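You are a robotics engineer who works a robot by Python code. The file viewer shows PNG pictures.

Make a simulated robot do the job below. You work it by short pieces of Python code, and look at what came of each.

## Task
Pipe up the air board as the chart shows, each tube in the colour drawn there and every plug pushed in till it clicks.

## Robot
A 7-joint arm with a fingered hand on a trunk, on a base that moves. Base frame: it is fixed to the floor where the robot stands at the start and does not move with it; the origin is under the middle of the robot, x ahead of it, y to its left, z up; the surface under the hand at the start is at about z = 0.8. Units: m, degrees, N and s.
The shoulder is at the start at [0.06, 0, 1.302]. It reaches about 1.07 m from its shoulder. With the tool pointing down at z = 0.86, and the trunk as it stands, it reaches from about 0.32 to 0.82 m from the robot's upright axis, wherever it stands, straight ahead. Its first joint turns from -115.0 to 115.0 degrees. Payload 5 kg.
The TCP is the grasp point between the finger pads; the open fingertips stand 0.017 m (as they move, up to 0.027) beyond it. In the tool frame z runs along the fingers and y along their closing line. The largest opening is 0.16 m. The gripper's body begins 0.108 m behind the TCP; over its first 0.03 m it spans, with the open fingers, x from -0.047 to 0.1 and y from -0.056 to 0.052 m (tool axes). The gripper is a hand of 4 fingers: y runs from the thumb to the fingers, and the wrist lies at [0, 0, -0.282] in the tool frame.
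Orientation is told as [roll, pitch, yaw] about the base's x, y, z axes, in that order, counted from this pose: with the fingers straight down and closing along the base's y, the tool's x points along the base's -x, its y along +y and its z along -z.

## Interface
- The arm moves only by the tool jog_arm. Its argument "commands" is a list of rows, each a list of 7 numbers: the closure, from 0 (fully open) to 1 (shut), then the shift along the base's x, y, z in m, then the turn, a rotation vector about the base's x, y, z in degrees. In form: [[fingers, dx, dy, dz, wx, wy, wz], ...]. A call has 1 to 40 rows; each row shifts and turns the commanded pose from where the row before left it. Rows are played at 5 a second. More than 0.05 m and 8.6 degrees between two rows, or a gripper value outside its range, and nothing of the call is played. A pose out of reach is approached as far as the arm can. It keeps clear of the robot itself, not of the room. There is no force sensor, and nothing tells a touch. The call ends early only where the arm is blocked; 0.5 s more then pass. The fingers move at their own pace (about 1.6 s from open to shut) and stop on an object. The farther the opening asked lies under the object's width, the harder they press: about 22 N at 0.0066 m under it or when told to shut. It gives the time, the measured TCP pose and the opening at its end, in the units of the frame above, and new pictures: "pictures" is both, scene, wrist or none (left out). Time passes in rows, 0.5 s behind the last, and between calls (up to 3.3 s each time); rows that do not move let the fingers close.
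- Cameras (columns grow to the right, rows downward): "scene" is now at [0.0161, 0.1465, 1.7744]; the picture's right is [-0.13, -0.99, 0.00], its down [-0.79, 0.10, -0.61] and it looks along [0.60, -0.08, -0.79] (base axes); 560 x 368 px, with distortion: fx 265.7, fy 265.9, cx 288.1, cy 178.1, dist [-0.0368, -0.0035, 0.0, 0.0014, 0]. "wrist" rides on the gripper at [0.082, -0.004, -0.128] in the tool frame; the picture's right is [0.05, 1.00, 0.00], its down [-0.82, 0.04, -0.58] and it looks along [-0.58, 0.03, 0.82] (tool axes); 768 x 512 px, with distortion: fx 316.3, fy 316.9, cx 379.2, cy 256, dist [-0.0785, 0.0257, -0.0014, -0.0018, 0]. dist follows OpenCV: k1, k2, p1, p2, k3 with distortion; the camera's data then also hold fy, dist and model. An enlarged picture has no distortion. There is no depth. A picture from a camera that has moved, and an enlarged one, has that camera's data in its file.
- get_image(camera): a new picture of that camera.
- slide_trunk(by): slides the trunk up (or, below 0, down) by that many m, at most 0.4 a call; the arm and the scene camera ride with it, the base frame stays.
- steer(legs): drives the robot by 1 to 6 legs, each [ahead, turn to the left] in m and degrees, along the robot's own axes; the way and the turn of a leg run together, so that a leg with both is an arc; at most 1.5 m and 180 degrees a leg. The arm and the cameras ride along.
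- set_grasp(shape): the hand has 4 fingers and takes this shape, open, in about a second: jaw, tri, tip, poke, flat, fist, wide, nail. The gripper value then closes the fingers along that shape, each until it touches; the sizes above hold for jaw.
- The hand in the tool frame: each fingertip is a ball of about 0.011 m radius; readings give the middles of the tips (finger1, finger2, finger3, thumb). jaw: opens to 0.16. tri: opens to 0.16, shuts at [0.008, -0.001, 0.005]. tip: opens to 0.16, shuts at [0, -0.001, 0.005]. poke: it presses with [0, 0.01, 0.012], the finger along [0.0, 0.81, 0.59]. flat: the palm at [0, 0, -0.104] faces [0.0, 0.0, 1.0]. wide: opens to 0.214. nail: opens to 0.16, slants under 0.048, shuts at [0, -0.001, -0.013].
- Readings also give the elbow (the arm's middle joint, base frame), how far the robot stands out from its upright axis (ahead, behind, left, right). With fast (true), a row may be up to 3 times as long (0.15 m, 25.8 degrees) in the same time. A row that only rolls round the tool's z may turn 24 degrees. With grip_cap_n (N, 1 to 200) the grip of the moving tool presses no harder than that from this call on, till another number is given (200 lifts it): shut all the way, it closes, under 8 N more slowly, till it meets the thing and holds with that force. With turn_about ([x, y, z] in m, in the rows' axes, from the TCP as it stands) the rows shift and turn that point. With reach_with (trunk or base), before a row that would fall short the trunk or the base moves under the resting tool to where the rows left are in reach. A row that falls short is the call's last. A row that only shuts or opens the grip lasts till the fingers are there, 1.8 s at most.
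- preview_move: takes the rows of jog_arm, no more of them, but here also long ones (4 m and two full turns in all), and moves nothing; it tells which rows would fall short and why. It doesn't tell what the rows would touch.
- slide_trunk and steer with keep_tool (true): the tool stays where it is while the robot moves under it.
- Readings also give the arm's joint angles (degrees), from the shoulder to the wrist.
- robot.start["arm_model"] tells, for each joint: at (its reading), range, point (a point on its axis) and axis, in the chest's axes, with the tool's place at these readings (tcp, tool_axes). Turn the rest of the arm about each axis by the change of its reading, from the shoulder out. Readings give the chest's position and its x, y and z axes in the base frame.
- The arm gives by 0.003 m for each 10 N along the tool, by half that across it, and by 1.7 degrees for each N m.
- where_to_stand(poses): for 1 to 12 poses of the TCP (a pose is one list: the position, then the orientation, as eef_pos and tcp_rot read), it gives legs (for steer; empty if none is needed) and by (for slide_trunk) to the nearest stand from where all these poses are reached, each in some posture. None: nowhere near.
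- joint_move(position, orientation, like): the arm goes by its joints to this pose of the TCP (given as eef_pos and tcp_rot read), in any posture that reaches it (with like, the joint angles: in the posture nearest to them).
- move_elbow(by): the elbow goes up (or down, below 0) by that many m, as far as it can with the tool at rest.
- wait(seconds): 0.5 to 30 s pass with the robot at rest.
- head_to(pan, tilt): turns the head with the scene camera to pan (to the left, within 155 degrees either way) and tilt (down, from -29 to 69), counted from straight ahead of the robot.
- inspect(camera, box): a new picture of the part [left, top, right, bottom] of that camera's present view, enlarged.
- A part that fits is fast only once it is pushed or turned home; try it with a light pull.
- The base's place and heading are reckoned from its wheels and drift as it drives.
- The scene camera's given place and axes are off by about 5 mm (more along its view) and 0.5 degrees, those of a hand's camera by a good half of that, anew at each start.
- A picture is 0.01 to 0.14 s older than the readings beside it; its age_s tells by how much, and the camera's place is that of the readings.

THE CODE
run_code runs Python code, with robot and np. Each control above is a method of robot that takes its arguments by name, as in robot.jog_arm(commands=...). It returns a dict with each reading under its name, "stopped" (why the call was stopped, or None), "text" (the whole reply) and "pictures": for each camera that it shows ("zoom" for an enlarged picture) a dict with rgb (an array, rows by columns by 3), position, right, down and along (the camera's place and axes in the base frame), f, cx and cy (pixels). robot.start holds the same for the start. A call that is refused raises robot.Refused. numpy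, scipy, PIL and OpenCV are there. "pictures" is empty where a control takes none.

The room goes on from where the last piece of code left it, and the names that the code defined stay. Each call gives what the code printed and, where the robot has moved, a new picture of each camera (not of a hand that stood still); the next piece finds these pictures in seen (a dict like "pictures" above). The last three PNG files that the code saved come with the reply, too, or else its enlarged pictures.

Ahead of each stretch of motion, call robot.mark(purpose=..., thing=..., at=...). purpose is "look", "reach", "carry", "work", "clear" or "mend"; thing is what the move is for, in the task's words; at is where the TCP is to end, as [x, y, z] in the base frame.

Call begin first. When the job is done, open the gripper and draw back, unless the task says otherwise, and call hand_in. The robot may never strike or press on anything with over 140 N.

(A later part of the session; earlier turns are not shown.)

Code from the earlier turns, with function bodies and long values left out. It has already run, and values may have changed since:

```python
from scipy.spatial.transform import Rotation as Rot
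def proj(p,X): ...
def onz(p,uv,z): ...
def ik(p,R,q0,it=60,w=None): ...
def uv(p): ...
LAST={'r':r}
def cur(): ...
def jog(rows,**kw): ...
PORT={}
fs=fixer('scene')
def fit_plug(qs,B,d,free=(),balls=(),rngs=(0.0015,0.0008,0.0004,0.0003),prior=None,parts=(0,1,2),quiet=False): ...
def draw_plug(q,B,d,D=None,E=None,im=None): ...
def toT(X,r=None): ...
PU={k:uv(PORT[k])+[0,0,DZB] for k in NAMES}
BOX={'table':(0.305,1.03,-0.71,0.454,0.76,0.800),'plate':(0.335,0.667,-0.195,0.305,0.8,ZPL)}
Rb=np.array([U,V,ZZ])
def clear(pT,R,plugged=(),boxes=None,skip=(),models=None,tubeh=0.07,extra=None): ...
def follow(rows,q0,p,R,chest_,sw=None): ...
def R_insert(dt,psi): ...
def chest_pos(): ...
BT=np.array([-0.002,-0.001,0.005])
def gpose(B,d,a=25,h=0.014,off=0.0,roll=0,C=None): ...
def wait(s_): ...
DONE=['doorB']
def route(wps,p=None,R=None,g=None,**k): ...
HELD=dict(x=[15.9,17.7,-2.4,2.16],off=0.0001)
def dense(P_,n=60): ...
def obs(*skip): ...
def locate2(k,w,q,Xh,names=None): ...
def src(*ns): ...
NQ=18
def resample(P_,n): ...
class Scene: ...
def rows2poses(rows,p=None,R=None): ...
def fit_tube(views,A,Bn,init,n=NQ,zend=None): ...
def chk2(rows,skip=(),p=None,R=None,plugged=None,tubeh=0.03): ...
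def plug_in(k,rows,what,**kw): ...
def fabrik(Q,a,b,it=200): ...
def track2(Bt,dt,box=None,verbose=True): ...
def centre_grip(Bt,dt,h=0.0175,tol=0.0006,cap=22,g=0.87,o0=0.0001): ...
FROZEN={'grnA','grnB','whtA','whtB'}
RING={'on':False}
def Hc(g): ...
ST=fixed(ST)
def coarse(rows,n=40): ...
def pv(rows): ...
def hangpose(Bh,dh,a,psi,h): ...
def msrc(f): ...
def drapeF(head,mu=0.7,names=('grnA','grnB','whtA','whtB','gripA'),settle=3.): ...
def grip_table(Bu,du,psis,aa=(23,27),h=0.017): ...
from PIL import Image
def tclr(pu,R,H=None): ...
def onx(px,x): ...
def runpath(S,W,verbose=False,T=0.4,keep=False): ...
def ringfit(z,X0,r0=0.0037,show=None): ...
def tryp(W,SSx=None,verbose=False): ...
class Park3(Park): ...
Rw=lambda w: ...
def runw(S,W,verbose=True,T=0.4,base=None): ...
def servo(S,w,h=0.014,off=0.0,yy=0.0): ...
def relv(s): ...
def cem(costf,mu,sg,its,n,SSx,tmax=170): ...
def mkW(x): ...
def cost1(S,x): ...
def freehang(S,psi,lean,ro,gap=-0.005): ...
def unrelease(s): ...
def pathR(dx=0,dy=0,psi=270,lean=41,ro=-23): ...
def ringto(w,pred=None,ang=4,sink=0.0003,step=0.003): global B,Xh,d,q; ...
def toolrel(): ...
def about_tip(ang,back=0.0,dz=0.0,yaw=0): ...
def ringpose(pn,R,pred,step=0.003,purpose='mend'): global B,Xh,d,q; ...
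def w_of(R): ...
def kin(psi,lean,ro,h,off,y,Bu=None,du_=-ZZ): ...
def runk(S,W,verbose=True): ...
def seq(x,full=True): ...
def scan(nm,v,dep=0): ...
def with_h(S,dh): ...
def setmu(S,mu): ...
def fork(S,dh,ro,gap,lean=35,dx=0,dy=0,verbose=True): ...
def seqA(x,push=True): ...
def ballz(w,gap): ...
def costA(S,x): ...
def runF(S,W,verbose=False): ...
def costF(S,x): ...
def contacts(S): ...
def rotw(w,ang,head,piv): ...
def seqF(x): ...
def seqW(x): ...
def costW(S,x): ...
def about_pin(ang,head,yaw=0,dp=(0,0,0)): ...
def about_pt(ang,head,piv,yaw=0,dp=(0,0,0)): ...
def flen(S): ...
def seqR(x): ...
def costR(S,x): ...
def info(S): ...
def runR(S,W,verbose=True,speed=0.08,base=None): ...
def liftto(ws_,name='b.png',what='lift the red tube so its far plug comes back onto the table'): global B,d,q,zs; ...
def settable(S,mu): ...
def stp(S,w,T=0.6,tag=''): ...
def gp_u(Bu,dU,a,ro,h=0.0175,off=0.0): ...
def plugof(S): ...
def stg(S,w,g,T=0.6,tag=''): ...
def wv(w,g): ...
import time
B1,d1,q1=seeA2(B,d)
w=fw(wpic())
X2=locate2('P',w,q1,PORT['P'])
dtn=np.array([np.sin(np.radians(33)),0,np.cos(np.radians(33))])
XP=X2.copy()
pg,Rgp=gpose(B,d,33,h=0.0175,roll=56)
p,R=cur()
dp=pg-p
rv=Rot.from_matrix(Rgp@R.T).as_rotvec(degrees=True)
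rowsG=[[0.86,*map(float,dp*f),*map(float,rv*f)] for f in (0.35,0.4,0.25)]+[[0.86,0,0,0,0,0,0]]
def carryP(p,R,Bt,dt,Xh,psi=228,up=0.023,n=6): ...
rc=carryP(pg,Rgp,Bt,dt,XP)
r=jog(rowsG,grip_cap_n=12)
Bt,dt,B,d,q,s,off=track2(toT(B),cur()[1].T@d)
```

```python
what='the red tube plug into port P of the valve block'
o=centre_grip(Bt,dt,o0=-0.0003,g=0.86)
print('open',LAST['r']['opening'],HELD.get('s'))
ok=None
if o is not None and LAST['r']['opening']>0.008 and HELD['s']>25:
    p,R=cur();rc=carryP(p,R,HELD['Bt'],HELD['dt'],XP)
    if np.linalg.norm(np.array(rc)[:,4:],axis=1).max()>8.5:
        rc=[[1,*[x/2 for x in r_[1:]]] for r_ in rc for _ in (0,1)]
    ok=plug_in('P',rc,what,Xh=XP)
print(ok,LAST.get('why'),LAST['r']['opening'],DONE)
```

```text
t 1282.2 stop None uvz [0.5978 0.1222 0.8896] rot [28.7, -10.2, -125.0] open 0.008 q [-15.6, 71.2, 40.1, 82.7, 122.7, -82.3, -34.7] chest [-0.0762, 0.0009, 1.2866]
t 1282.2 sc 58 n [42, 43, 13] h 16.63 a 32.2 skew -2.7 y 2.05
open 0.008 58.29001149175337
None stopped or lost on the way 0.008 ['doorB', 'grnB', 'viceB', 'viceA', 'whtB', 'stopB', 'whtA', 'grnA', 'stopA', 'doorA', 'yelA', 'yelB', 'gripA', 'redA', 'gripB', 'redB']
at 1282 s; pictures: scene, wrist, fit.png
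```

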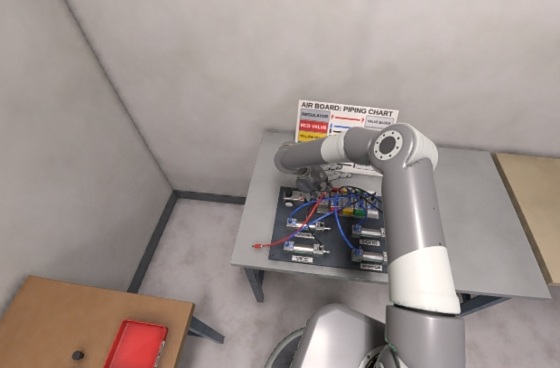

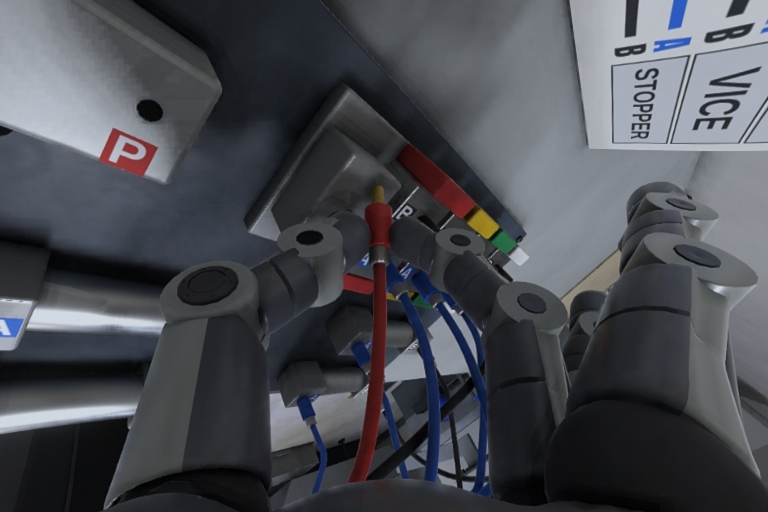

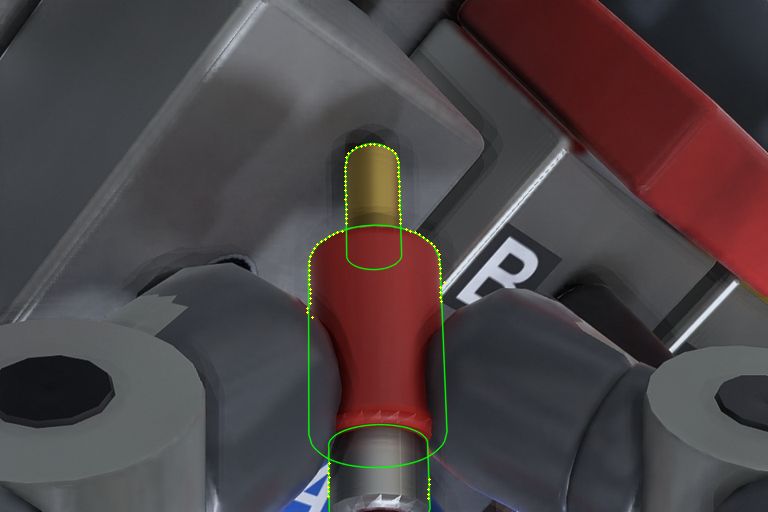

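```python
p,R=cur();rc=carryP(p,R,HELD['Bt'],HELD['dt'],XP)
if np.linalg.norm(np.array(rc)[:,4:],axis=1).max()>8.5:
    rc=[[1,*[x/2 for x in r_[1:]]] for r_ in rc for _ in (0,1)]
ok=plug_in('P',rc,what,Xh=XP)
print(ok,LAST.get('why'),LAST['r']['opening'],DONE)
```

```text
t 1283.9 stop None uvz [0.5943 0.1257 0.9039] rot [3.6, -31.9, -115.9] open 0.008 q [-19.9, 86.6, 49.5, 43.6, 156.3, -119.9, -58.1] chest [-0.0753, 0.0008, 1.2856]
t 1283.9 sc 61 n [42, 42, 12] h 16.60 a 32.8 skew -2.2 y 1.93
seen ['P'] shift [ 0.68  1.68 -0.24] sd [0.49 1.29 1.07] chi 0.0
tip-hole fwd 0.15 left -0.20 up 10.56 | tilt pin fwd -0.8 left 1.0 | gap 23.46
t 1285.8 sc 67 n [42, 40, 13] h 16.53 a 33.5 skew -2.3 y 2.01
tip-hole fwd -0.03 left -0.66 up 2.23 | tilt pin fwd -1.1 left 0.6 | gap 15.13
t 1286.9 sc 48 n [40, 13] h 16.68 a 29.6 skew -2.5 y 1.99
tip-hole fwd 2.51 left 0.02 up -3.56 | tilt pin fwd 2.7 left 0.2 | gap 9.33
t 1288.2 sc 32 n [36, 11] h 15.14 a 30.8 skew -3.1 y 2.01
tip-hole fwd 1.25 left 0.19 up -13.93 | tilt pin fwd 1.7 left -0.2 | gap -1.03
t 1289.2 sc 37 n [40, 16] h 17.14 a 28.1 skew -1.9 y 1.88
tip-hole fwd 3.07 left -0.01 up -13.97 | tilt pin fwd 4.3 left 0.5 | gap -1.10
pull: plug moved -0.07 mm, hand rose 1.90 mm; t 1289.2
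True pull: plug moved -0.07 mm, hand rose 1.90 mm; t 1289.2 0.0081 ['doorB', 'grnB', 'viceB', 'viceA', 'whtB', 'stopB', 'whtA', 'grnA', 'stopA', 'doorA', 'yelA', 'yelB', 'gripA', 'redA', 'gripB', 'redB', 'P']
at 1289 s; pictures: scene, wrist, fit.png
```

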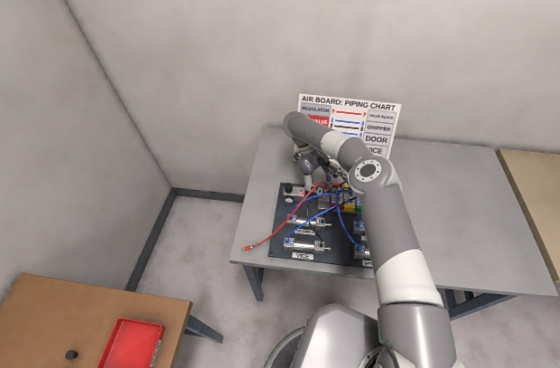

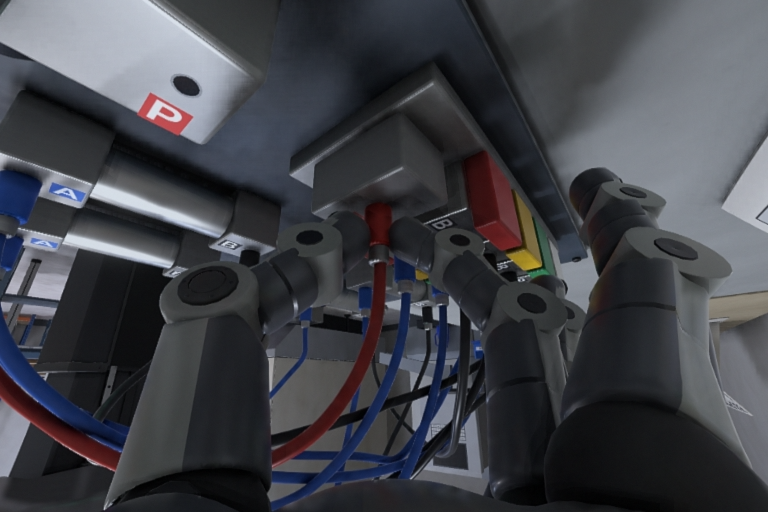

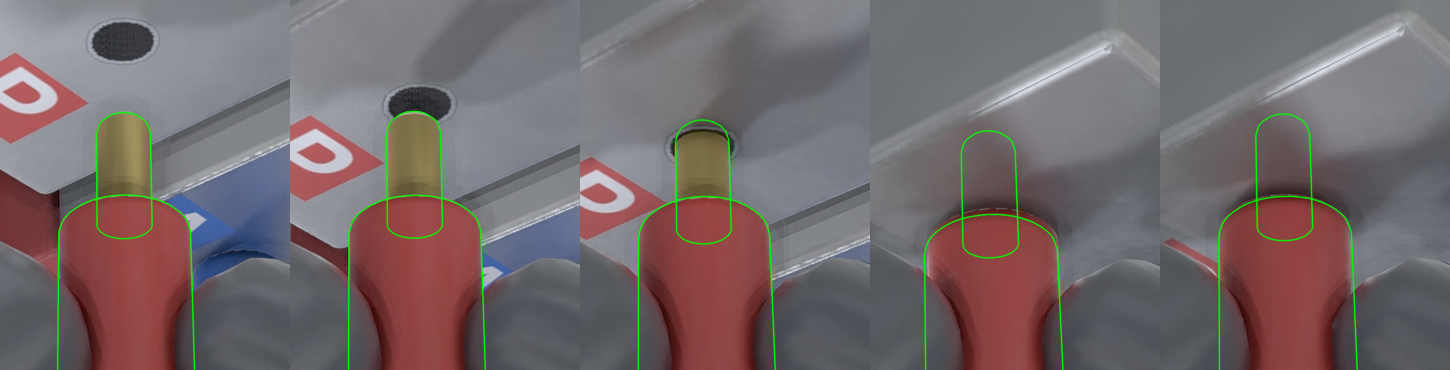

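```python
qs=fs(robot.inspect(camera='scene',box=[215,165,365,265])['pictures']['zoom'])
Image.fromarray(qs['rgb']).resize((1120,int(qs['rgb'].shape[0]*2)),Image.LANCZOS).save('a.png')
qs2=fs(robot.inspect(camera='scene',box=[225,225,285,265])['pictures']['zoom'])
Image.fromarray(qs2['rgb']).save('b.png')
print(qs['rgb'].shape,qs['position'],uv(qs['position']))
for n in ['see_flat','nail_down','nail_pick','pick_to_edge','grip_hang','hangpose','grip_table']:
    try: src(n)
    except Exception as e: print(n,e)
```

```text
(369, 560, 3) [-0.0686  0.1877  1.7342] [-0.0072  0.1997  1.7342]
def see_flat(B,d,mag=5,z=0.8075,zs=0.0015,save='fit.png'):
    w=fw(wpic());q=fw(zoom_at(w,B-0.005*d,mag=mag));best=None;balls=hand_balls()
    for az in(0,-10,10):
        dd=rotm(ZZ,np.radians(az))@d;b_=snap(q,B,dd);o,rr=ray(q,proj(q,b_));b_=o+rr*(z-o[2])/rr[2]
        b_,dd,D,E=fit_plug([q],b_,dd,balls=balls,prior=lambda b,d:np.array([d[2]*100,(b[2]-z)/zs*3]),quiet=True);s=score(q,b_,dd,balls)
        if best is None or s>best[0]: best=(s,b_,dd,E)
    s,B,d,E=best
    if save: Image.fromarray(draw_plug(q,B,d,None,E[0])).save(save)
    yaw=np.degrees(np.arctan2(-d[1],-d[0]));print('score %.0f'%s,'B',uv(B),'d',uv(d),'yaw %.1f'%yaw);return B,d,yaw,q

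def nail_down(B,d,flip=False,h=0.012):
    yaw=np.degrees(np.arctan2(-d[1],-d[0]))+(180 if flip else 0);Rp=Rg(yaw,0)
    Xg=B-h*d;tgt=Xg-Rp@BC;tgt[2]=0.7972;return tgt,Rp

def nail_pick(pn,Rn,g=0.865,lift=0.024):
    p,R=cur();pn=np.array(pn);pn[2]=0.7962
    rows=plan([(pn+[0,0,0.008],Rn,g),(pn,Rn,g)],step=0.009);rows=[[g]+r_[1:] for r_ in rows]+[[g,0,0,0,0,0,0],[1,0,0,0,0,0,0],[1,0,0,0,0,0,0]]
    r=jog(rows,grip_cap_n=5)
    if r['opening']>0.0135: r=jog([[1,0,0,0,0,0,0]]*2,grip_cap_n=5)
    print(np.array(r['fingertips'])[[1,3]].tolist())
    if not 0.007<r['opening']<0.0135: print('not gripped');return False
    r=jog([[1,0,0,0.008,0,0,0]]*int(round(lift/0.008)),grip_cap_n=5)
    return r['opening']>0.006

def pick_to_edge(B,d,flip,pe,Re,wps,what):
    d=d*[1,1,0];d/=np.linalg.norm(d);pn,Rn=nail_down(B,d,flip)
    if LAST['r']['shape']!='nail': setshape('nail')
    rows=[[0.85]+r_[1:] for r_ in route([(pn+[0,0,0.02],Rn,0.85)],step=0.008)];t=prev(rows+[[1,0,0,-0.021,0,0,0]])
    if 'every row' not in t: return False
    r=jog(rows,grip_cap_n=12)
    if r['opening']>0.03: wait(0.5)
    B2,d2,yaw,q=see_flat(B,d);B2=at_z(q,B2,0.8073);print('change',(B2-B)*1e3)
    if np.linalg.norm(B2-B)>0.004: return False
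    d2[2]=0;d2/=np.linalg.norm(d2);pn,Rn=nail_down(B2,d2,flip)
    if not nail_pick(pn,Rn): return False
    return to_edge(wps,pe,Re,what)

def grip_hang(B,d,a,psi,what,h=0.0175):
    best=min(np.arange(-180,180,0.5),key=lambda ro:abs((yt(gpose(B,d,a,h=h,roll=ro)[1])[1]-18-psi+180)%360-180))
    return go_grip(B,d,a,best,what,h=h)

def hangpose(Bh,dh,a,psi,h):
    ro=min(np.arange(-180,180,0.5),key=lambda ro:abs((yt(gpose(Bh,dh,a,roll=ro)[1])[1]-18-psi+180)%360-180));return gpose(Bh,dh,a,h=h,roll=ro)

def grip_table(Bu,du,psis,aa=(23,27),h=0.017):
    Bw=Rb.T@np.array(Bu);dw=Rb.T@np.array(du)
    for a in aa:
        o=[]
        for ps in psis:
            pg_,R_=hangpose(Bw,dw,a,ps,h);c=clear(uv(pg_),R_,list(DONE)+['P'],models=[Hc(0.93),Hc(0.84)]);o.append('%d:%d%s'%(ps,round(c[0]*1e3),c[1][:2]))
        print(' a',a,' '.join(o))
at 1289 s; pictures: a.png, b.png
```

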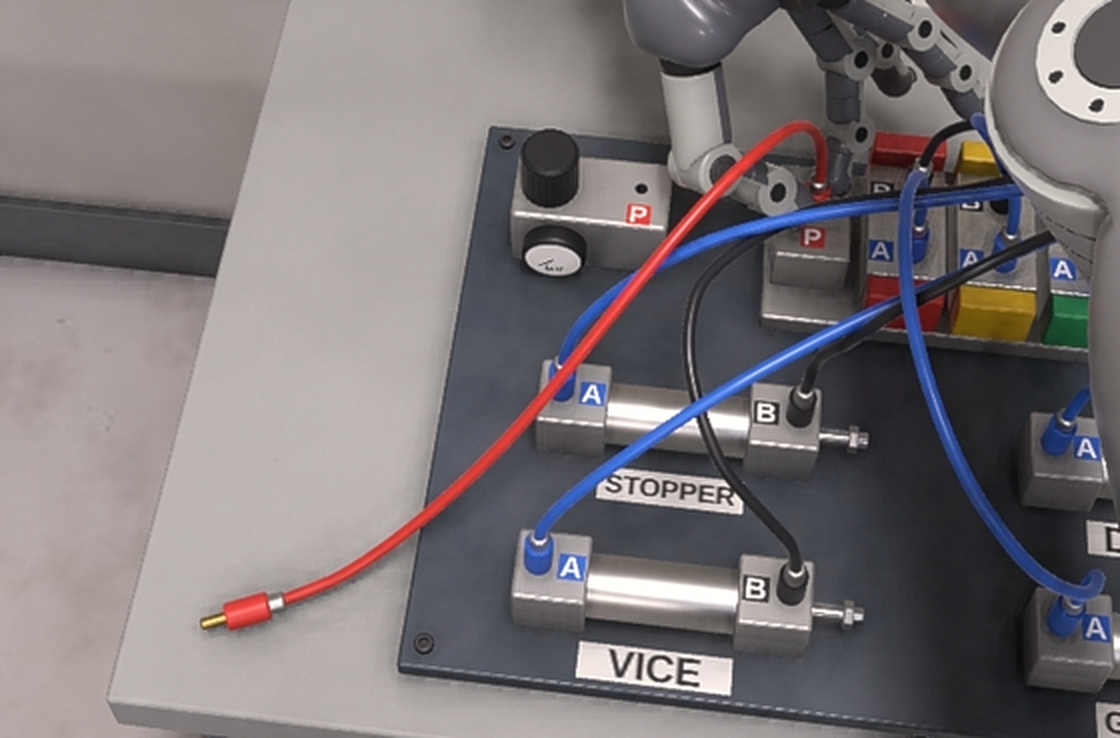

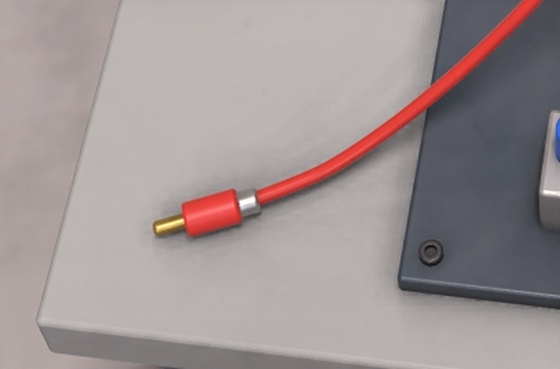

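```python
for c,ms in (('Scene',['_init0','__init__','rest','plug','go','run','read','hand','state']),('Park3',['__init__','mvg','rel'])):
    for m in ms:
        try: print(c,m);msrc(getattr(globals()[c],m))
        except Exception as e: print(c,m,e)
b0=onz(qs2,(186,221),0.8073);c0=onz(qs2,(240,205),0.8073);dB=(b0-c0)/np.linalg.norm(b0-c0)
BB,dB,_,E_=fit_plug([qs2],b0,dB,rngs=(0.003,0.002,0.001,0.0006),prior=lambda b,d:np.array([d[2]*100,(b[2]-0.8073)/0.0005]))
Image.fromarray(draw_plug(qs2,BB,dB,None,E_[0])).save('fit.png');print(uv(BB),Rb@dB)
```

```text
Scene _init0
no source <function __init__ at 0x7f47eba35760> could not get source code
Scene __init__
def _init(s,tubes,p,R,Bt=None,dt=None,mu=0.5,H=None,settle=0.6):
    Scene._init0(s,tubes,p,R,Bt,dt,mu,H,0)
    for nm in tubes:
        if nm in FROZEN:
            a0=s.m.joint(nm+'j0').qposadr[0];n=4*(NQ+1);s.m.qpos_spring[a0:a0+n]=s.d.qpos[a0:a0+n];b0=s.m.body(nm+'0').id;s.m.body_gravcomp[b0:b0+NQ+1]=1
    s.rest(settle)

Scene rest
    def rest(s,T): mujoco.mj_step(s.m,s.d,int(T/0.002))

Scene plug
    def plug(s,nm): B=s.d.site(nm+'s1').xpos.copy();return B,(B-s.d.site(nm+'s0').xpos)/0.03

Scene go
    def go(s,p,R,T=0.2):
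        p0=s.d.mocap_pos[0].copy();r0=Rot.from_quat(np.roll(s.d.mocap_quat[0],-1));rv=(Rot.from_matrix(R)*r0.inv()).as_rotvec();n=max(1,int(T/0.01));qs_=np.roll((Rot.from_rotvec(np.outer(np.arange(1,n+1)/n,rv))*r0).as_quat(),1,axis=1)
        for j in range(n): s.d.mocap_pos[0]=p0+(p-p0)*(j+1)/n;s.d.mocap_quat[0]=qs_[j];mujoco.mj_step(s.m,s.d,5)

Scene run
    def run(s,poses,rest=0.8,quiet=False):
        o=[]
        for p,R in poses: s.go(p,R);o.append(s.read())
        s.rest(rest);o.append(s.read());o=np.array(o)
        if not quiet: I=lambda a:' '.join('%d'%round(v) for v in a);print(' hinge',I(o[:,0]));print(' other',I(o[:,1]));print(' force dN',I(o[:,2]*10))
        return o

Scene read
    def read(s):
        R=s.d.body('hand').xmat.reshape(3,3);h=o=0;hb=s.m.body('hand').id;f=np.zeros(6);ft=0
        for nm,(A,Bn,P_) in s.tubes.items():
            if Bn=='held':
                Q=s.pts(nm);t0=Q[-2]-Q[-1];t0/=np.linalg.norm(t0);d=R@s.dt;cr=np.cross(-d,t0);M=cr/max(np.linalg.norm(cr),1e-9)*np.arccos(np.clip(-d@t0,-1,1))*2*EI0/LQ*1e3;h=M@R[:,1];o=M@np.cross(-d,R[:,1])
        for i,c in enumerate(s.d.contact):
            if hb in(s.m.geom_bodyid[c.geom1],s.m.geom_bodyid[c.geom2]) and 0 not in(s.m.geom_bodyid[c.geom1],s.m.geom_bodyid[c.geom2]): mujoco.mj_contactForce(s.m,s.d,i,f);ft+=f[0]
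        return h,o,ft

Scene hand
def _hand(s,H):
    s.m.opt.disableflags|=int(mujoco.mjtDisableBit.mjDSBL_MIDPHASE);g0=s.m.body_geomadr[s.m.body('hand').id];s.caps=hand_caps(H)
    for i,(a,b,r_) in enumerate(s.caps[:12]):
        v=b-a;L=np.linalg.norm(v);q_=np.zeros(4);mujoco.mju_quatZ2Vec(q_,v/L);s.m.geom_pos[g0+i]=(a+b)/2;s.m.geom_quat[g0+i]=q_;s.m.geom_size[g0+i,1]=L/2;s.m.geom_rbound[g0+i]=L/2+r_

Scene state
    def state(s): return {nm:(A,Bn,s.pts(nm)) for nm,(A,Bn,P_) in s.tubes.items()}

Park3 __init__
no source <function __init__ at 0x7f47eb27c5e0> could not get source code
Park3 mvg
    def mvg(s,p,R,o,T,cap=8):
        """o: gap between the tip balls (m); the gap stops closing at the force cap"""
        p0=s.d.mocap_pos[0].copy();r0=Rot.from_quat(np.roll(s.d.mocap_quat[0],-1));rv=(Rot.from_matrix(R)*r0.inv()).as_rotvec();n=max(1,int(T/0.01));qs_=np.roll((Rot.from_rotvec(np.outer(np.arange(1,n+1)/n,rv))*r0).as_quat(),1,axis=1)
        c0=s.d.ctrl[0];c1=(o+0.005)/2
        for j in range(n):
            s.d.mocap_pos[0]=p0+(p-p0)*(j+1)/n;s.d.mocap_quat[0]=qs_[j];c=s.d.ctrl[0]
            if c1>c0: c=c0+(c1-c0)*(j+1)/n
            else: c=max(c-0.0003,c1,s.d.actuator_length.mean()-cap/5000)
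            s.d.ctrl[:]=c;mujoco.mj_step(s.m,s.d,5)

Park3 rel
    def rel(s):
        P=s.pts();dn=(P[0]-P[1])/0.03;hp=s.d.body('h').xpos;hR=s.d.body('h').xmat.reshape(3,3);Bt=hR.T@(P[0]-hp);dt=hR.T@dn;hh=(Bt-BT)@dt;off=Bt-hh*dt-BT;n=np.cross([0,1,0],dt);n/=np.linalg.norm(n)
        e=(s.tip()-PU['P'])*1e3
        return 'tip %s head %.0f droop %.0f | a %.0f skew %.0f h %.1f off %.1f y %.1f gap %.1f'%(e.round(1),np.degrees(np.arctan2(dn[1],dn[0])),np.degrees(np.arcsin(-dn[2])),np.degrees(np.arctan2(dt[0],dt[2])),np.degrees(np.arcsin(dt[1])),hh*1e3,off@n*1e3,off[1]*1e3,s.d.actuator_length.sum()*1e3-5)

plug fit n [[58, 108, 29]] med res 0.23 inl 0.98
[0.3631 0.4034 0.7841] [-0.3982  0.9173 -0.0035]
at 1289 s; pictures: fit.png
```

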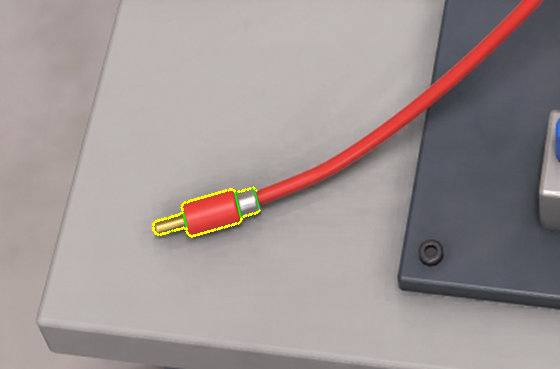

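```python
BB=onz(qs2,proj(qs2,BB),0.8073);print(uv(BB))
im=qs['rgb'].astype(float);red=(im[...,0]-0.5*(im[...,1]+im[...,2]))>50
pxs=np.array([(300,598),(340,577),(400,538),(450,497),(500,449),(550,392),(600,330),(650,268),(700,205),(750,156),(790,129),(812,130),(822,160)])/2
init=np.array([PU['P']+[0,0,0.03],[0.585,0.125,0.95],[0.54,0.17,1.0],[0.47,0.23,0.97],[0.42,0.29,0.87],[0.385,0.34,0.815],uv(BB-0.03*dB)])
Qr=fit_tube([(qs,pxs)],'P',None,init,zend=0.8073);print(Qr.round(3))
t0=time.time()
DR={h:drapeF(h) for h in (90,97,104,110)}
print(time.time()-t0)
```

```text
[0.354  0.3984 0.8073]
fit cost 3.7
[[0.592 0.12  0.891]
 [0.59  0.122 0.916]
 [0.585 0.126 0.941]
 [0.574 0.135 0.962]
 [0.558 0.147 0.978]
 [0.538 0.161 0.985]
 [0.517 0.176 0.986]
 [0.497 0.191 0.98 ]
 [0.478 0.205 0.97 ]
 [0.461 0.218 0.957]
 [0.446 0.232 0.941]
 [0.433 0.246 0.924]
 [0.421 0.26  0.907]
 [0.409 0.275 0.889]
 [0.399 0.291 0.872]
 [0.39  0.307 0.855]
 [0.382 0.325 0.839]
 [0.374 0.344 0.823]
 [0.368 0.363 0.808]]
Traceback (most recent call last):
  File "code694", line 7, in <module>
    DR={h:drapeF(h) for h in (90,97,104,110)}
          ~~~~~~^^^
  File "code518", line 5, in drapeF
    S=Scene(st,np.array([0.,-0.6,1.3]),Rb@lean(0),settle=settle,mu=mu);b,dd=S.plug('r');print(head,mu,b.round(3),'head %.0f droop %.0f'%(np.degrees(np.arctan2(dd[1],dd[0]))%360,np.degrees(np.arcsin(-dd[2]))),S.pts('r')[::3].round(2).tolist());return S
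                                          ~~~~^^^
TypeError: 'int' object is not callable
at 1289 s; pictures: none, as the robot has not moved
```

```python
RDN=Rw(np.array([0,0,0,280,0,0.]))
FARP=np.array([0.,-0.6,1.3])
def drapeG(head,mu=0.3,names=('whtA',),settle=3.):
    P=PU['P'];hd=np.array([np.cos(np.radians(head)),np.sin(np.radians(head)),0])
    pts=np.array([P+[0,0,0.03],P+0.012*hd+[0,0,0.09],P+0.07*hd+[0,0,0.155],P+0.16*hd+[0,0,0.17],P+0.25*hd+[0,0,0.13],P+0.31*hd+[0,0,0.04]])
    st={k:ST[k] for k in names};st['r']=('P',None,fabrik(resample(dense(pts,100),NQ),pts[0],pts[-1]))
    S=Scene(st,FARP,RDN,settle=settle,mu=mu);b,dd=S.plug('r');print(head,mu,b.round(3),'head %.0f droop %.0f'%(np.degrees(np.arctan2(dd[1],dd[0]))%360,np.degrees(np.arcsin(-dd[2]))),S.pts('r')[::3].round(3).tolist());return S
t0=time.time()
DR={h:drapeG(h) for h in (90,97,104,110)}
print(time.time()-t0,FROZEN)
st={k:ST[k] for k in ('whtA','grnA')};st['r']=('P',None,Qr)
S0=Scene(st,FARP,RDN,settle=2.,mu=0.3);print(S0.plug('r'),S0.pts('r')[::3].round(3).tolist())
print(BOX)
```

```text
90 0.3 [0.592 0.506 0.716] head 90 droop 60 [[0.592, 0.12, 0.891], [0.592, 0.175, 0.936], [0.592, 0.249, 0.92], [0.592, 0.318, 0.887], [0.592, 0.385, 0.85], [0.592, 0.447, 0.805], [0.592, 0.491, 0.742]]
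97 0.3 [0.551 0.506 0.718] head 96 droop 59 [[0.592, 0.12, 0.891], [0.586, 0.175, 0.936], [0.578, 0.249, 0.92], [0.571, 0.317, 0.887], [0.564, 0.384, 0.85], [0.558, 0.446, 0.806], [0.553, 0.491, 0.744]]
104 0.3 [0.543 0.501 0.725] head 97 droop 59 [[0.592, 0.12, 0.891], [0.585, 0.171, 0.94], [0.576, 0.246, 0.929], [0.567, 0.314, 0.896], [0.558, 0.38, 0.858], [0.55, 0.44, 0.812], [0.545, 0.486, 0.75]]
110 0.3 [0.477 0.44  0.804] head 131 droop 53 [[0.592, 0.12, 0.891], [0.589, 0.145, 0.962], [0.579, 0.21, 0.997], [0.562, 0.283, 0.987], [0.542, 0.344, 0.945], [0.518, 0.389, 0.888], [0.489, 0.426, 0.828]]
7.393878698348999 {'grnB', 'gripA', 'whtA', 'doorA', 'whtB', 'doorB', 'grnA'}
(array([0.337 , 0.3695, 0.8049]), array([-0.2096,  0.8171, -0.5371])) [[0.592, 0.12, 0.891], [0.564, 0.131, 0.959], [0.499, 0.159, 0.984], [0.436, 0.194, 0.961], [0.391, 0.235, 0.915], [0.362, 0.285, 0.865], [0.343, 0.345, 0.821]]
{'table': (0.305, 1.03, -0.71, 0.447, 0.765, 0.8), 'plate': (0.335, 0.667, -0.191, 0.309, 0.8, 0.812), 'stopA': (np.float64(0.4559870446867938), np.float64(0.4909870446867938), np.float64(0.22018648417218195), np.float64(0.2556864841721819), 0.8, 0.85), 'stopB': (np.float64(0.4559870446867938), np.float64(0.4909870446867938), np.float64(0.11301823768769632), np.float64(0.1475182376876963), 0.8, 0.85), 'stopbar': (np.float64(0.4604870446867938), np.float64(0.4864870446867938), np.float64(0.12339469623699587), np.float64(0.24484344529882204), 0.8, 0.845), 'stoprod': (np.float64(0.4674870446867938), np.float64(0.4794870446867938), np.float64(0.08039469623699587), np.float64(0.12339469623699587), 0.825, 0.838), 'viceA': (np.float64(0.36139237676043445), np.float64(0.3963923767604345), np.float64(0.22106261112440642), np.float64(0.25656261112440637), 0.8, 0.85), 'viceB': (np.float64(0.36139237676043445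), np.float64(0.3963923767604345), np.float64(0.11390494466377704), np.float64(0.14840494466377702), 0.8, 0.85), 'vicebar': (np.float64(0.36589237676043446), np.float64(0.3918923767604345), np.float64(0.12432443520113096), np.float64(0.24568403722157275), 0.8, 0.845), 'vicerod': (np.float64(0.37289237676043446), np.float64(0.3848923767604345), np.float64(0.08132443520113096), np.float64(0.12432443520113096), 0.825, 0.838), 'doorA': (np.float64(0.45343487441165137), np.float64(0.4884348744116514), np.float64(-0.029196387038344058), np.float64(0.006303612961655947), 0.8, 0.85), 'doorB': (np.float64(0.45343487441165137), np.float64(0.4884348744116514), np.float64(-0.13639526804911856), np.float64(-0.10189526804911855), 0.8, 0.85), 'doorbar': (np.float64(0.45793487441165137), np.float64(0.4839348744116514), np.float64(-0.12563909128002715), np.float64(-0.004081040003710243), 0.8, 0.845), 'doorrod': (np.float64(0.4649348744116514), np.float64(0.4769348744116514), np.float64(-0.16863909128002713), np.float64(-0.12563909128002715), 0.825, 0.838), 'gripA': (np.float64(0.35878116024707296), np.float64(0.393781160247073), np.float64(-0.028240837288804235), np.float64(0.007259162711195763), 0.8, 0.85), 'gripB': (np.float64(0.35878116024707296), np.float64(0.393781160247073), np.float64(-0.13540504198920278), np.float64(-0.10090504198920279), 0.8, 0.85), 'gripbar': (np.float64(0.36328116024707297), np.float64(0.389281160247073), np.float64(-0.12466329223070358), np.float64(-0.0031201943258684977), 0.8, 0.845), 'griprod': (np.float64(0.37028116024707297), np.float64(0.382281160247073), np.float64(-0.1676632922307036), np.float64(-0.12466329223070358), 0.825, 0.838), 'valves': (0.554, 0.629, -0.094, 0.091, 0.8, 0.86), 'fcap': (0.539, 0.555, -0.094, 0.091, 0.8, 0.859), 'bcap': (0.628,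 0.64, -0.093, 0.09, 0.8, 0.872), 'Pblk': (0.561, 0.621, 0.1, 0.14, 0.8, 0.86), 'rail': (0.545, 0.638, -0.106, 0.14400000000000002, 0.8, 0.824), 'reg': (0.571, 0.615, np.float64(0.2075301727426125), np.float64(0.2925301727426125), 0.8, 0.86), 'knob': (0.578, 0.613, 0.246, 0.281, 0.8, 0.895), 'gauge': (0.556, 0.572, 0.232, 0.268, 0.82, 0.858)}
at 1289 s; pictures: none, as the robot has not moved
```

```python
T_=obs()
print('insertion clearance (closed hand, seated)')
for a in (18,22,26,30,34,38):
    dtn=np.array([np.sin(np.radians(a)),0,np.cos(np.radians(a))]);o=[]
    for psi in range(150,371,15):
        Ri=R_insert(dtn,psi);pe=PORT['reg']-[0,0,0.002]-Ri@(BT+0.0165*dtn)
        c=clear(uv(pe),Ri,DONE,models=[Hc(0.93),Hc(0.86)],tubeh=0.05);o.append('%d:%d%s/%d'%(psi,round(c[0]*1e3),c[1][:2]+c[2][:2],tclr(uv(pe),Ri)))
    print(a,' '.join(o))
for h in (90,97):
    b,dd=DR[h].plug('r');print(h);grip_table(b,dd,range(255,301,5),aa=(22,26,30,34))
print({k:v.round(3).tolist() for k,v in Hc(0.93).items()})
```

```text
insertion clearance (closed hand, seated)
18 150:-9f1pl/28 165:-8thkn/36 180:-10thkn/39 195:-11thkn/37 210:-10thkn/41 225:-8thkn/60 240:-2thkn/70 255:4f2re/57 270:4f2re/49 285:4f2re/45 300:-3f2kn/44 315:-8f2kn/44 330:-12f2kn/33 345:-12f2kn/22 360:-11f2kn/7
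22 150:-8f1pl/31 165:-8thkn/40 180:-10thkn/39 195:-11thkn/37 210:-11thkn/41 225:-9thkn/60 240:-4thkn/73 255:2thkn/59 270:4f2re/50 285:4f2re/45 300:-4f2kn/43 315:-9f2kn/42 330:-13f2kn/28 345:-13f2kn/15 360:-11f2kn/7
26 150:-7f1pl/33 165:-7thkn/40 180:-10thkn/39 195:-13thkn/37 210:-13thkn/42 225:-10thkn/61 240:-5thkn/75 255:1thkn/61 270:3f2re/51 285:3f2kn/44 300:-4f2kn/42 315:-10f2kn/40 330:-14f2kn/23 345:-14f2kn/9 360:-11f2kn/0
30 150:-5f1pl/36 165:-6thkn/41 180:-11thkn/38 195:-12thkn/37 210:-14thkn/42 225:-11thkn/62 240:-7thkn/78 255:0thkn/63 270:3f2re/51 285:3f2kn/44 300:-5f2kn/41 315:-11f2kn/38 330:-15f2kn/19 345:-14f2kn/2 360:-12f2kn/-9
34 150:-5f1Pb/36 165:-6thkn/43 180:-12thkn/39 195:-12thkn/37 210:-15thkn/43 225:-12thkn/63 240:-8thkn/80 255:-1thkn/65 270:3f2re/52 285:2f2kn/43 300:-6f2kn/40 315:-12f2kn/35 330:-16f2kn/15 345:-14f2kn/-3 360:-13f2kn/-17
38 150:-7f1Pb/36 165:-7f1Pb/44 180:-12thkn/39 195:-13thkn/37 210:-16thkn/44 225:-13thkn/64 240:-10thkn/82 255:-2thkn/67 270:3thre/53 285:1f2kn/43 300:-6f2kn/39 315:-13f2kn/33 330:-16f2kn/11 345:-14f2kn/-9 360:-13f2kn/-25
90
 a 22 255:-21f3 260:-16f3 265:-10f3 270:-2f3 275:3f3 280:8f3 285:12th 290:6th 295:0th 300:-5th
 a 26 255:-18f3 260:-13f3 265:-5f3 270:2f3 275:8f3 280:13f3 285:15th 290:9th 295:4th 300:-2th
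 a 30 255:-15f3 260:-8f3 265:-1f3 270:7f3 275:13f3 280:19f3 285:18th 290:13th 295:7th 300:0th
 a 34 255:-11f3 260:-8f3 265:2f3 270:11f3 275:17f3 280:23f3 285:22th 290:16th 295:9th 300:3th
97
 a 22 255:-20f3 260:-18f3 265:-10f3 270:-4f3 275:3f3 280:8f3 285:11th 290:5th 295:-1th 300:-6th
 a 26 255:-20f3 260:-13f3 265:-6f3 270:1f3 275:7f3 280:12f3 285:14th 290:8th 295:2th 300:-3th
 a 30 255:-16f3 260:-9f3 265:-1f3 270:6f3 275:12f3 280:17f3 285:18th 290:12th 295:6th 300:0th
 a 34 255:-12f3 260:-5f3 265:1f3 270:11f3 275:17f3 280:22f3 285:22th 290:15th 295:9th 300:3th
{'thumb': [[0.0, -0.019, 0.004, 0.012], [0.0, -0.024, -0.004, 0.012], [0.0, -0.029, -0.012, 0.012], [0.0, -0.034, -0.02, 0.012], [0.0, -0.034, -0.02, 0.012], [0.0, -0.041, -0.031, 0.012], [0.0, -0.049, -0.043, 0.013], [0.0, -0.057, -0.054, 0.013], [0.0, -0.057, -0.054, 0.013], [0.0, -0.049, -0.071, 0.014], [0.0, -0.042, -0.088, 0.014], [0.0, -0.035, -0.105, 0.015], [-0.01, -0.025, -0.02, 0.004], [-0.01, -0.029, -0.012, 0.004], [-0.01, -0.038, -0.012, 0.004], [-0.01, -0.042, -0.02, 0.004], [-0.01, -0.038, -0.028, 0.004], [-0.01, -0.029, -0.028, 0.004], [0.01, -0.025, -0.02, 0.004], [0.01, -0.029, -0.012, 0.004], [0.01, -0.038, -0.012, 0.004], [0.01, -0.042, -0.02, 0.004], [0.01, -0.038, -0.028, 0.004], [0.01, -0.029, -0.028, 0.004], [-0.012, -0.045, -0.054, 0.004], [-0.012, -0.051, -0.044, 0.004], [-0.012, -0.062, -0.044, 0.004], [-0.012, -0.068, -0.054, 0.004], [-0.012, -0.062, -0.064, 0.004], [-0.012, -0.051, -0.064, 0.004], [0.012, -0.045, -0.054, 0.004], [0.012, -0.051, -0.044, 0.004], [0.012, -0.062, -0.044, 0.004], [0.012, -0.068, -0.054, 0.004], [0.012, -0.062, -0.064, 0.004], [0.012, -0.051, -0.064, 0.004]], 'f2': [[0.0, 0.018, 0.006, 0.01], [0.0, 0.023, -0.002, 0.01], [0.0, 0.029, -0.009, 0.01], [0.0, 0.034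, -0.017, 0.01], [0.0, 0.034, -0.017, 0.01], [0.0, 0.039, -0.03, 0.011], [0.0, 0.044, -0.043, 0.011], [0.0, 0.048, -0.056, 0.012], [0.0, 0.048, -0.056, 0.012], [0.0, 0.044, -0.072, 0.012], [0.0, 0.04, -0.089, 0.013], [0.0, 0.035, -0.105, 0.013], [-0.01, 0.042, -0.017, 0.004], [-0.01, 0.038, -0.011, 0.004], [-0.01, 0.031, -0.011, 0.004], [-0.01, 0.027, -0.017, 0.004], [-0.01, 0.031, -0.023, 0.004], [-0.01, 0.038, -0.023, 0.004], [0.01, 0.042, -0.017, 0.004], [0.01, 0.038, -0.011, 0.004], [0.01, 0.031, -0.011, 0.004], [0.01, 0.027, -0.017, 0.004], [0.01, 0.031, -0.023, 0.004], [0.01, 0.038, -0.023, 0.004], [-0.012, 0.058, -0.056, 0.004], [-0.012, 0.053, -0.048, 0.004], [-0.012, 0.044, -0.048, 0.004], [-0.012, 0.039, -0.056, 0.004], [-0.012, 0.044, -0.064, 0.004], [-0.012, 0.053, -0.064, 0.004], [0.012, 0.058, -0.056, 0.004], [0.012, 0.053, -0.048, 0.004], [0.012, 0.044, -0.048, 0.004], [0.012, 0.039, -0.056, 0.004], [0.012, 0.044, -0.064, 0.004], [0.012, 0.053, -0.064, 0.004]], 'f1': [[0.03, 0.11, -0.005, 0.01], [0.03, 0.105, -0.013, 0.01], [0.03, 0.1, -0.022, 0.01], [0.03, 0.095, -0.03, 0.01], [0.03, 0.095, -0.03, 0.01], [0.03, 0.087, -0.042, 0.011], [0.03, 0.078, -0.053, 0.012], [0.03, 0.07, -0.064, 0.012], [0.03, 0.07, -0.064, 0.012], [0.03, 0.058, -0.078, 0.012], [0.03, 0.047, -0.091, 0.013], [0.03, 0.035, -0.105, 0.014], [0.02, 0.103, -0.03, 0.004], [0.02, 0.099, -0.024, 0.004], [0.02, 0.091, -0.024, 0.004], [0.02, 0.088, -0.031, 0.004], [0.02, 0.091, -0.037, 0.004], [0.02, 0.099, -0.037, 0.004], [0.04, 0.103, -0.03, 0.004], [0.04, 0.099, -0.024, 0.004], [0.04, 0.091, -0.024, 0.004], [0.04, 0.088, -0.031, 0.004], [0.04, 0.091, -0.037, 0.004], [0.04, 0.099, -0.037, 0.004], [0.018, 0.08, -0.064, 0.004], [0.018, 0.075, -0.055, 0.004], [0.018, 0.065, -0.055, 0.004], [0.018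, 0.06, -0.064, 0.004], [0.018, 0.065, -0.073, 0.004], [0.018, 0.075, -0.073, 0.004], [0.042, 0.08, -0.064, 0.004], [0.042, 0.075, -0.055, 0.004], [0.042, 0.065, -0.055, 0.004], [0.042, 0.06, -0.064, 0.004], [0.042, 0.065, -0.073, 0.004], [0.042, 0.075, -0.073, 0.004]], 'f3': [[-0.03, 0.11, -0.005, 0.01], [-0.03, 0.105, -0.013, 0.01], [-0.03, 0.1, -0.022, 0.01], [-0.03, 0.095, -0.03, 0.01], [-0.03, 0.095, -0.03, 0.01], [-0.03, 0.087, -0.042, 0.011], [-0.03, 0.078, -0.053, 0.012], [-0.03, 0.07, -0.064, 0.012], [-0.03, 0.07, -0.064, 0.012], [-0.03, 0.058, -0.078, 0.012], [-0.03, 0.047, -0.091, 0.013], [-0.03, 0.035, -0.105, 0.014], [-0.04, 0.103, -0.03, 0.004], [-0.04, 0.099, -0.024, 0.004], [-0.04, 0.091, -0.024, 0.004], [-0.04, 0.088, -0.031, 0.004], [-0.04, 0.091, -0.037, 0.004], [-0.04, 0.099, -0.037, 0.004], [-0.02, 0.103, -0.03, 0.004], [-0.02, 0.099, -0.024, 0.004], [-0.02, 0.091, -0.024, 0.004], [-0.02, 0.088, -0.031, 0.004], [-0.02, 0.091, -0.037, 0.004], [-0.02, 0.099, -0.037, 0.004], [-0.042, 0.08, -0.064, 0.004], [-0.042, 0.075, -0.055, 0.004], [-0.042, 0.065, -0.055, 0.004], [-0.042, 0.06, -0.064, 0.004], [-0.042, 0.065, -0.073, 0.004], [-0.042, 0.075, -0.073, 0.004], [-0.018, 0.08, -0.064, 0.004], [-0.018, 0.075, -0.055, 0.004], [-0.018, 0.065, -0.055, 0.004], [-0.018, 0.06, -0.064, 0.004], [-0.018, 0.065, -0.073, 0.004], [-0.018, 0.075, -0.073, 0.004]], 'palm': [[-0.022, -0.026, -0.135, 0.03], [-0.022, 0.026, -0.135, 0.03], [0.022, -0.026, -0.135, 0.03], [0.022, 0.026, -0.135, 0.03], [0.0, 0.0, -0.16, 0.045], [0.0, 0.0, -0.19, 0.045], [0.0, 0.0, -0.22, 0.045], [0.0, 0.0, -0.26, 0.058], [0.0, 0.0, -0.29, 0.062], [-0.052, 0.0, -0.17, 0.018]], 'cam': [[0.081, -0.013, -0.146, 0.01], [0.081, -0.013, -0.128, 0.01], [0.081, 0.005, -0.146, 0.01], [0.081, 0.005, -0.128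, 0.01], [0.099, -0.013, -0.146, 0.01], [0.099, -0.013, -0.128, 0.01], [0.099, 0.005, -0.146, 0.01], [0.099, 0.005, -0.128, 0.01], [0.06, -0.004, -0.14, 0.01]]}
at 1289 s; pictures: none, as the robot has not moved
```

```python
r=LAST['r'];print({k:r[k] for k in r if k not in('pictures','text')})
print([ (j['range']) for j in robot.start['arm_model']['joints']] if 'joints' in robot.start['arm_model'] else robot.start['arm_model'])
p,R=cur();print(uv(p),w_of(R))
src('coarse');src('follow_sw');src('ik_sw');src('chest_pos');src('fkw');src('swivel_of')
```

```text
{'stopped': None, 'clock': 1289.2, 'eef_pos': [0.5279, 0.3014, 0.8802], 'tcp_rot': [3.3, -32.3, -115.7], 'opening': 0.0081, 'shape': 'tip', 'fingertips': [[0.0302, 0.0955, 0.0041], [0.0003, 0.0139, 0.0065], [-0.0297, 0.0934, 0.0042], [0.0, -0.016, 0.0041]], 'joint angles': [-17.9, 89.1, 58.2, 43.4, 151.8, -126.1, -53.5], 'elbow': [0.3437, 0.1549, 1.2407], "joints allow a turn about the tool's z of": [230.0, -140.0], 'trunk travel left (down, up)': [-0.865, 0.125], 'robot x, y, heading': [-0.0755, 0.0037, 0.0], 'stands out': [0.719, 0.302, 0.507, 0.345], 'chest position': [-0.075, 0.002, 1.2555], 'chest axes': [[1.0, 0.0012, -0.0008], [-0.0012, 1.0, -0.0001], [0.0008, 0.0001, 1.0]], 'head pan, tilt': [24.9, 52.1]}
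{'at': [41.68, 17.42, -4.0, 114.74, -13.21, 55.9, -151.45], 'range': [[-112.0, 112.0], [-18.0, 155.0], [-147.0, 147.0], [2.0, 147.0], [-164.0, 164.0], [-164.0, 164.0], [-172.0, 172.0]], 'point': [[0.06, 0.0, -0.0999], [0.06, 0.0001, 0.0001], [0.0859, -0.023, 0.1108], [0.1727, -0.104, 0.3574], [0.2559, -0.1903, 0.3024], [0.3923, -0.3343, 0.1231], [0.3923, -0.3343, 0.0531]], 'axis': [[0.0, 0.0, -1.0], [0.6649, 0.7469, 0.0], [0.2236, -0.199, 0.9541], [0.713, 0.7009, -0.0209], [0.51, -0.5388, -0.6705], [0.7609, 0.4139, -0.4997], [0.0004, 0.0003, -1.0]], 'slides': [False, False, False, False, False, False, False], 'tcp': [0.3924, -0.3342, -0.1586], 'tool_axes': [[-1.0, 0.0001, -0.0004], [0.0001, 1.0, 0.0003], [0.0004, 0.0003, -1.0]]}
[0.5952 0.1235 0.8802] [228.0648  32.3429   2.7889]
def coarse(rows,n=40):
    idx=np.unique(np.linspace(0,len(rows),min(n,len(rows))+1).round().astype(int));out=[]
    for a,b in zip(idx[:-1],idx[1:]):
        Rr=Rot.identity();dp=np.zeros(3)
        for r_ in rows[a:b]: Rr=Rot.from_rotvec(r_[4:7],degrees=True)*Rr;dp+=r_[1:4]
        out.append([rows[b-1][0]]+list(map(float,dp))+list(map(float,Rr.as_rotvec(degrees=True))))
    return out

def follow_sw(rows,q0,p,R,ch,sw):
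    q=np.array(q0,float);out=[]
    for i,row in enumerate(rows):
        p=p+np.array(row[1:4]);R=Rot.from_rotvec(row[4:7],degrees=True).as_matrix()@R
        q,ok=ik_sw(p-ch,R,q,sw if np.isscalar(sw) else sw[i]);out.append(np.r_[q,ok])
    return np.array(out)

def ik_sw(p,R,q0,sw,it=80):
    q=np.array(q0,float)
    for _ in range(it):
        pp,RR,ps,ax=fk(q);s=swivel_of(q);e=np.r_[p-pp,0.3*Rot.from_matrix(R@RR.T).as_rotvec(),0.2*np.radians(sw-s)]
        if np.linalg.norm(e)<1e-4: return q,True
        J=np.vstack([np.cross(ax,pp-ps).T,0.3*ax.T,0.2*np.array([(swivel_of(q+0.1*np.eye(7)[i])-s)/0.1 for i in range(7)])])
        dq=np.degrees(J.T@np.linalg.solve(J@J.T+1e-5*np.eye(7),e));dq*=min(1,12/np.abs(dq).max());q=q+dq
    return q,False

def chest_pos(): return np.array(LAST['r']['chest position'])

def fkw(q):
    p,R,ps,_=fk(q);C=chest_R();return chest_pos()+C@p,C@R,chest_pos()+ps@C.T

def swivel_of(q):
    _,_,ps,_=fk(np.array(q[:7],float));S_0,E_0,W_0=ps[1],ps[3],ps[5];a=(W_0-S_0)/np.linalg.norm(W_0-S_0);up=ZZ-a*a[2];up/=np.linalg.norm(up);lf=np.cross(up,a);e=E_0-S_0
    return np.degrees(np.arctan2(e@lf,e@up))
at 1289 s; pictures: none, as the robot has not moved
```

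```python
b,dd=DR[97].plug('r');pH,RH=hangpose(Rb.T@b,Rb.T@dd,31,282,0.0175);wH=np.r_[uv(pH),w_of(RH)];print('hang',wH.round(3))
dtn=np.array([np.sin(np.radians(31)),0,np.cos(np.radians(31))]);RI=R_insert(dtn,274);pI=PORT['reg']+[0,0,0.023]-RI@(BT+0.0165*dtn);wI=np.r_[uv(pI),w_of(RI)];print('ins',wI.round(3))
W=[([0.612,0.142,0.922,230,31,2],0.78),([0.615,0.22,0.965,245,22,0],0.75),([0.50,0.33,0.94,272,10,0],0.75),([0.395,0.328,0.88,290,5,0],0.75),([0.386,0.32,0.833,292,5,0],0.75),
   ([0.46,0.385,0.86,287,3,0],0.96),([0.545,0.46,0.83,283,0,0],0.96),(wH+[0,-0.015,0.025,0,0,0],0.86),(wH,0.86),(wH+[0,0.01,0.1,0,0,0],1),([0.585,0.40,0.92,278,15,0],1),(wI,1),(wI-[0,0,0.03,0,0,0],1)]
rows=route([wv(np.array(w_,float),g_) for w_,g_ in W]);print(len(rows))
print(robot.preview_move(commands=coarse(rows))['text'])
q0=np.array(LAST['r']['joint angles']);p,R=cur()
for dz in (0,-0.1,-0.2):
    ch=chest_pos()+[0,0,dz];q=q0.copy()
    for s_ in np.linspace(0,1,6): q,ok=ik(p-(chest_pos()+[0,0,dz*s_]),R,q)
    Qs=follow(rows,q,p,R,ch);print(dz,Qs[:,7].astype(int).tolist());print(Qs[::4,:7].round().astype(int))
```

```text
hang [  0.552   0.499   0.738 282.019   0.548   3.561]
ins [  0.597   0.218   0.904 274.     31.     -0.   ]
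34
every row is in reach
fingertips at the last pose, as now bent (base frame): [[0.579, 0.451, 0.858], [0.514, 0.396, 0.871], [0.598, 0.403, 0.888], [0.486, 0.385, 0.873]]
0 [1, 1, 1, 1, 1, 1, 1, 1, 1, 1, 1, 1, 1, 1, 1, 1, 1, 1, 1, 1, 1, 1, 1, 1, 1, 1, 1, 1, 1, 1, 1, 1, 1, 1]
[[ -19   88   59   42  153 -128  -54]
 [ -19   81   68   54  145 -120  -67]
 [ -13   82   75   85  130 -103  -73]
 [  -6   91   73  106  111  -94  -78]
 [ -19   94   79   76  117  -96  -89]
 [ -39  105   81   39  109  -85 -105]
 [ -38   96   84   44  116  -97  -97]
 [ -31   91   79   48  127 -119  -86]
 [ -19   90   71   62  126 -124  -78]]
-0.1 [0, 0, 1, 1, 1, 1, 1, 1, 1, 1, 1, 1, 1, 1, 1, 1, 1, 1, 1, 1, 1, 1, 1, 1, 1, 1, 1, 1, 1, 1, 1, 1, 1, 1]
[[ -17   79   60   47  164 -138  -46]
 [ -18   79   81   52  152 -139  -55]
 [ -11   84   92   85  138 -127  -60]
 [  -4   98   91  109  123 -122  -66]
 [ -18   99   98   79  120 -121  -76]
 [ -34  106  102   51  101 -106  -93]
 [ -37   97  104   48  111 -118  -87]
 [ -30   91   97   49  129 -143  -72]
 [ -16   90   87   66  136 -150  -62]]
-0.2 [0, 0, 0, 0, 0, 1, 1, 1, 1, 1, 1, 1, 1, 1, 1, 1, 1, 1, 1, 1, 1, 1, 1, 1, 1, 1, 1, 1, 1, 1, 1, 1, 1, 1]
[[ -18   71   60   44  164 -155  -37]
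 [ -21   72   80   45  164 -154  -48]
 [ -13   78   98   80  152 -141  -53]
 [  -5   94  102  108  140 -137  -56]
 [ -20   95  108   77  133 -138  -65]
 [ -34  104  115   55  103 -124  -84]
 [ -40   93  118   45  114 -135  -79]
 [ -33   85  103   44  144 -162  -60]
 [ -16   81   88   64  155 -164  -52]]
at 1289 s; pictures: scene, wrist
```

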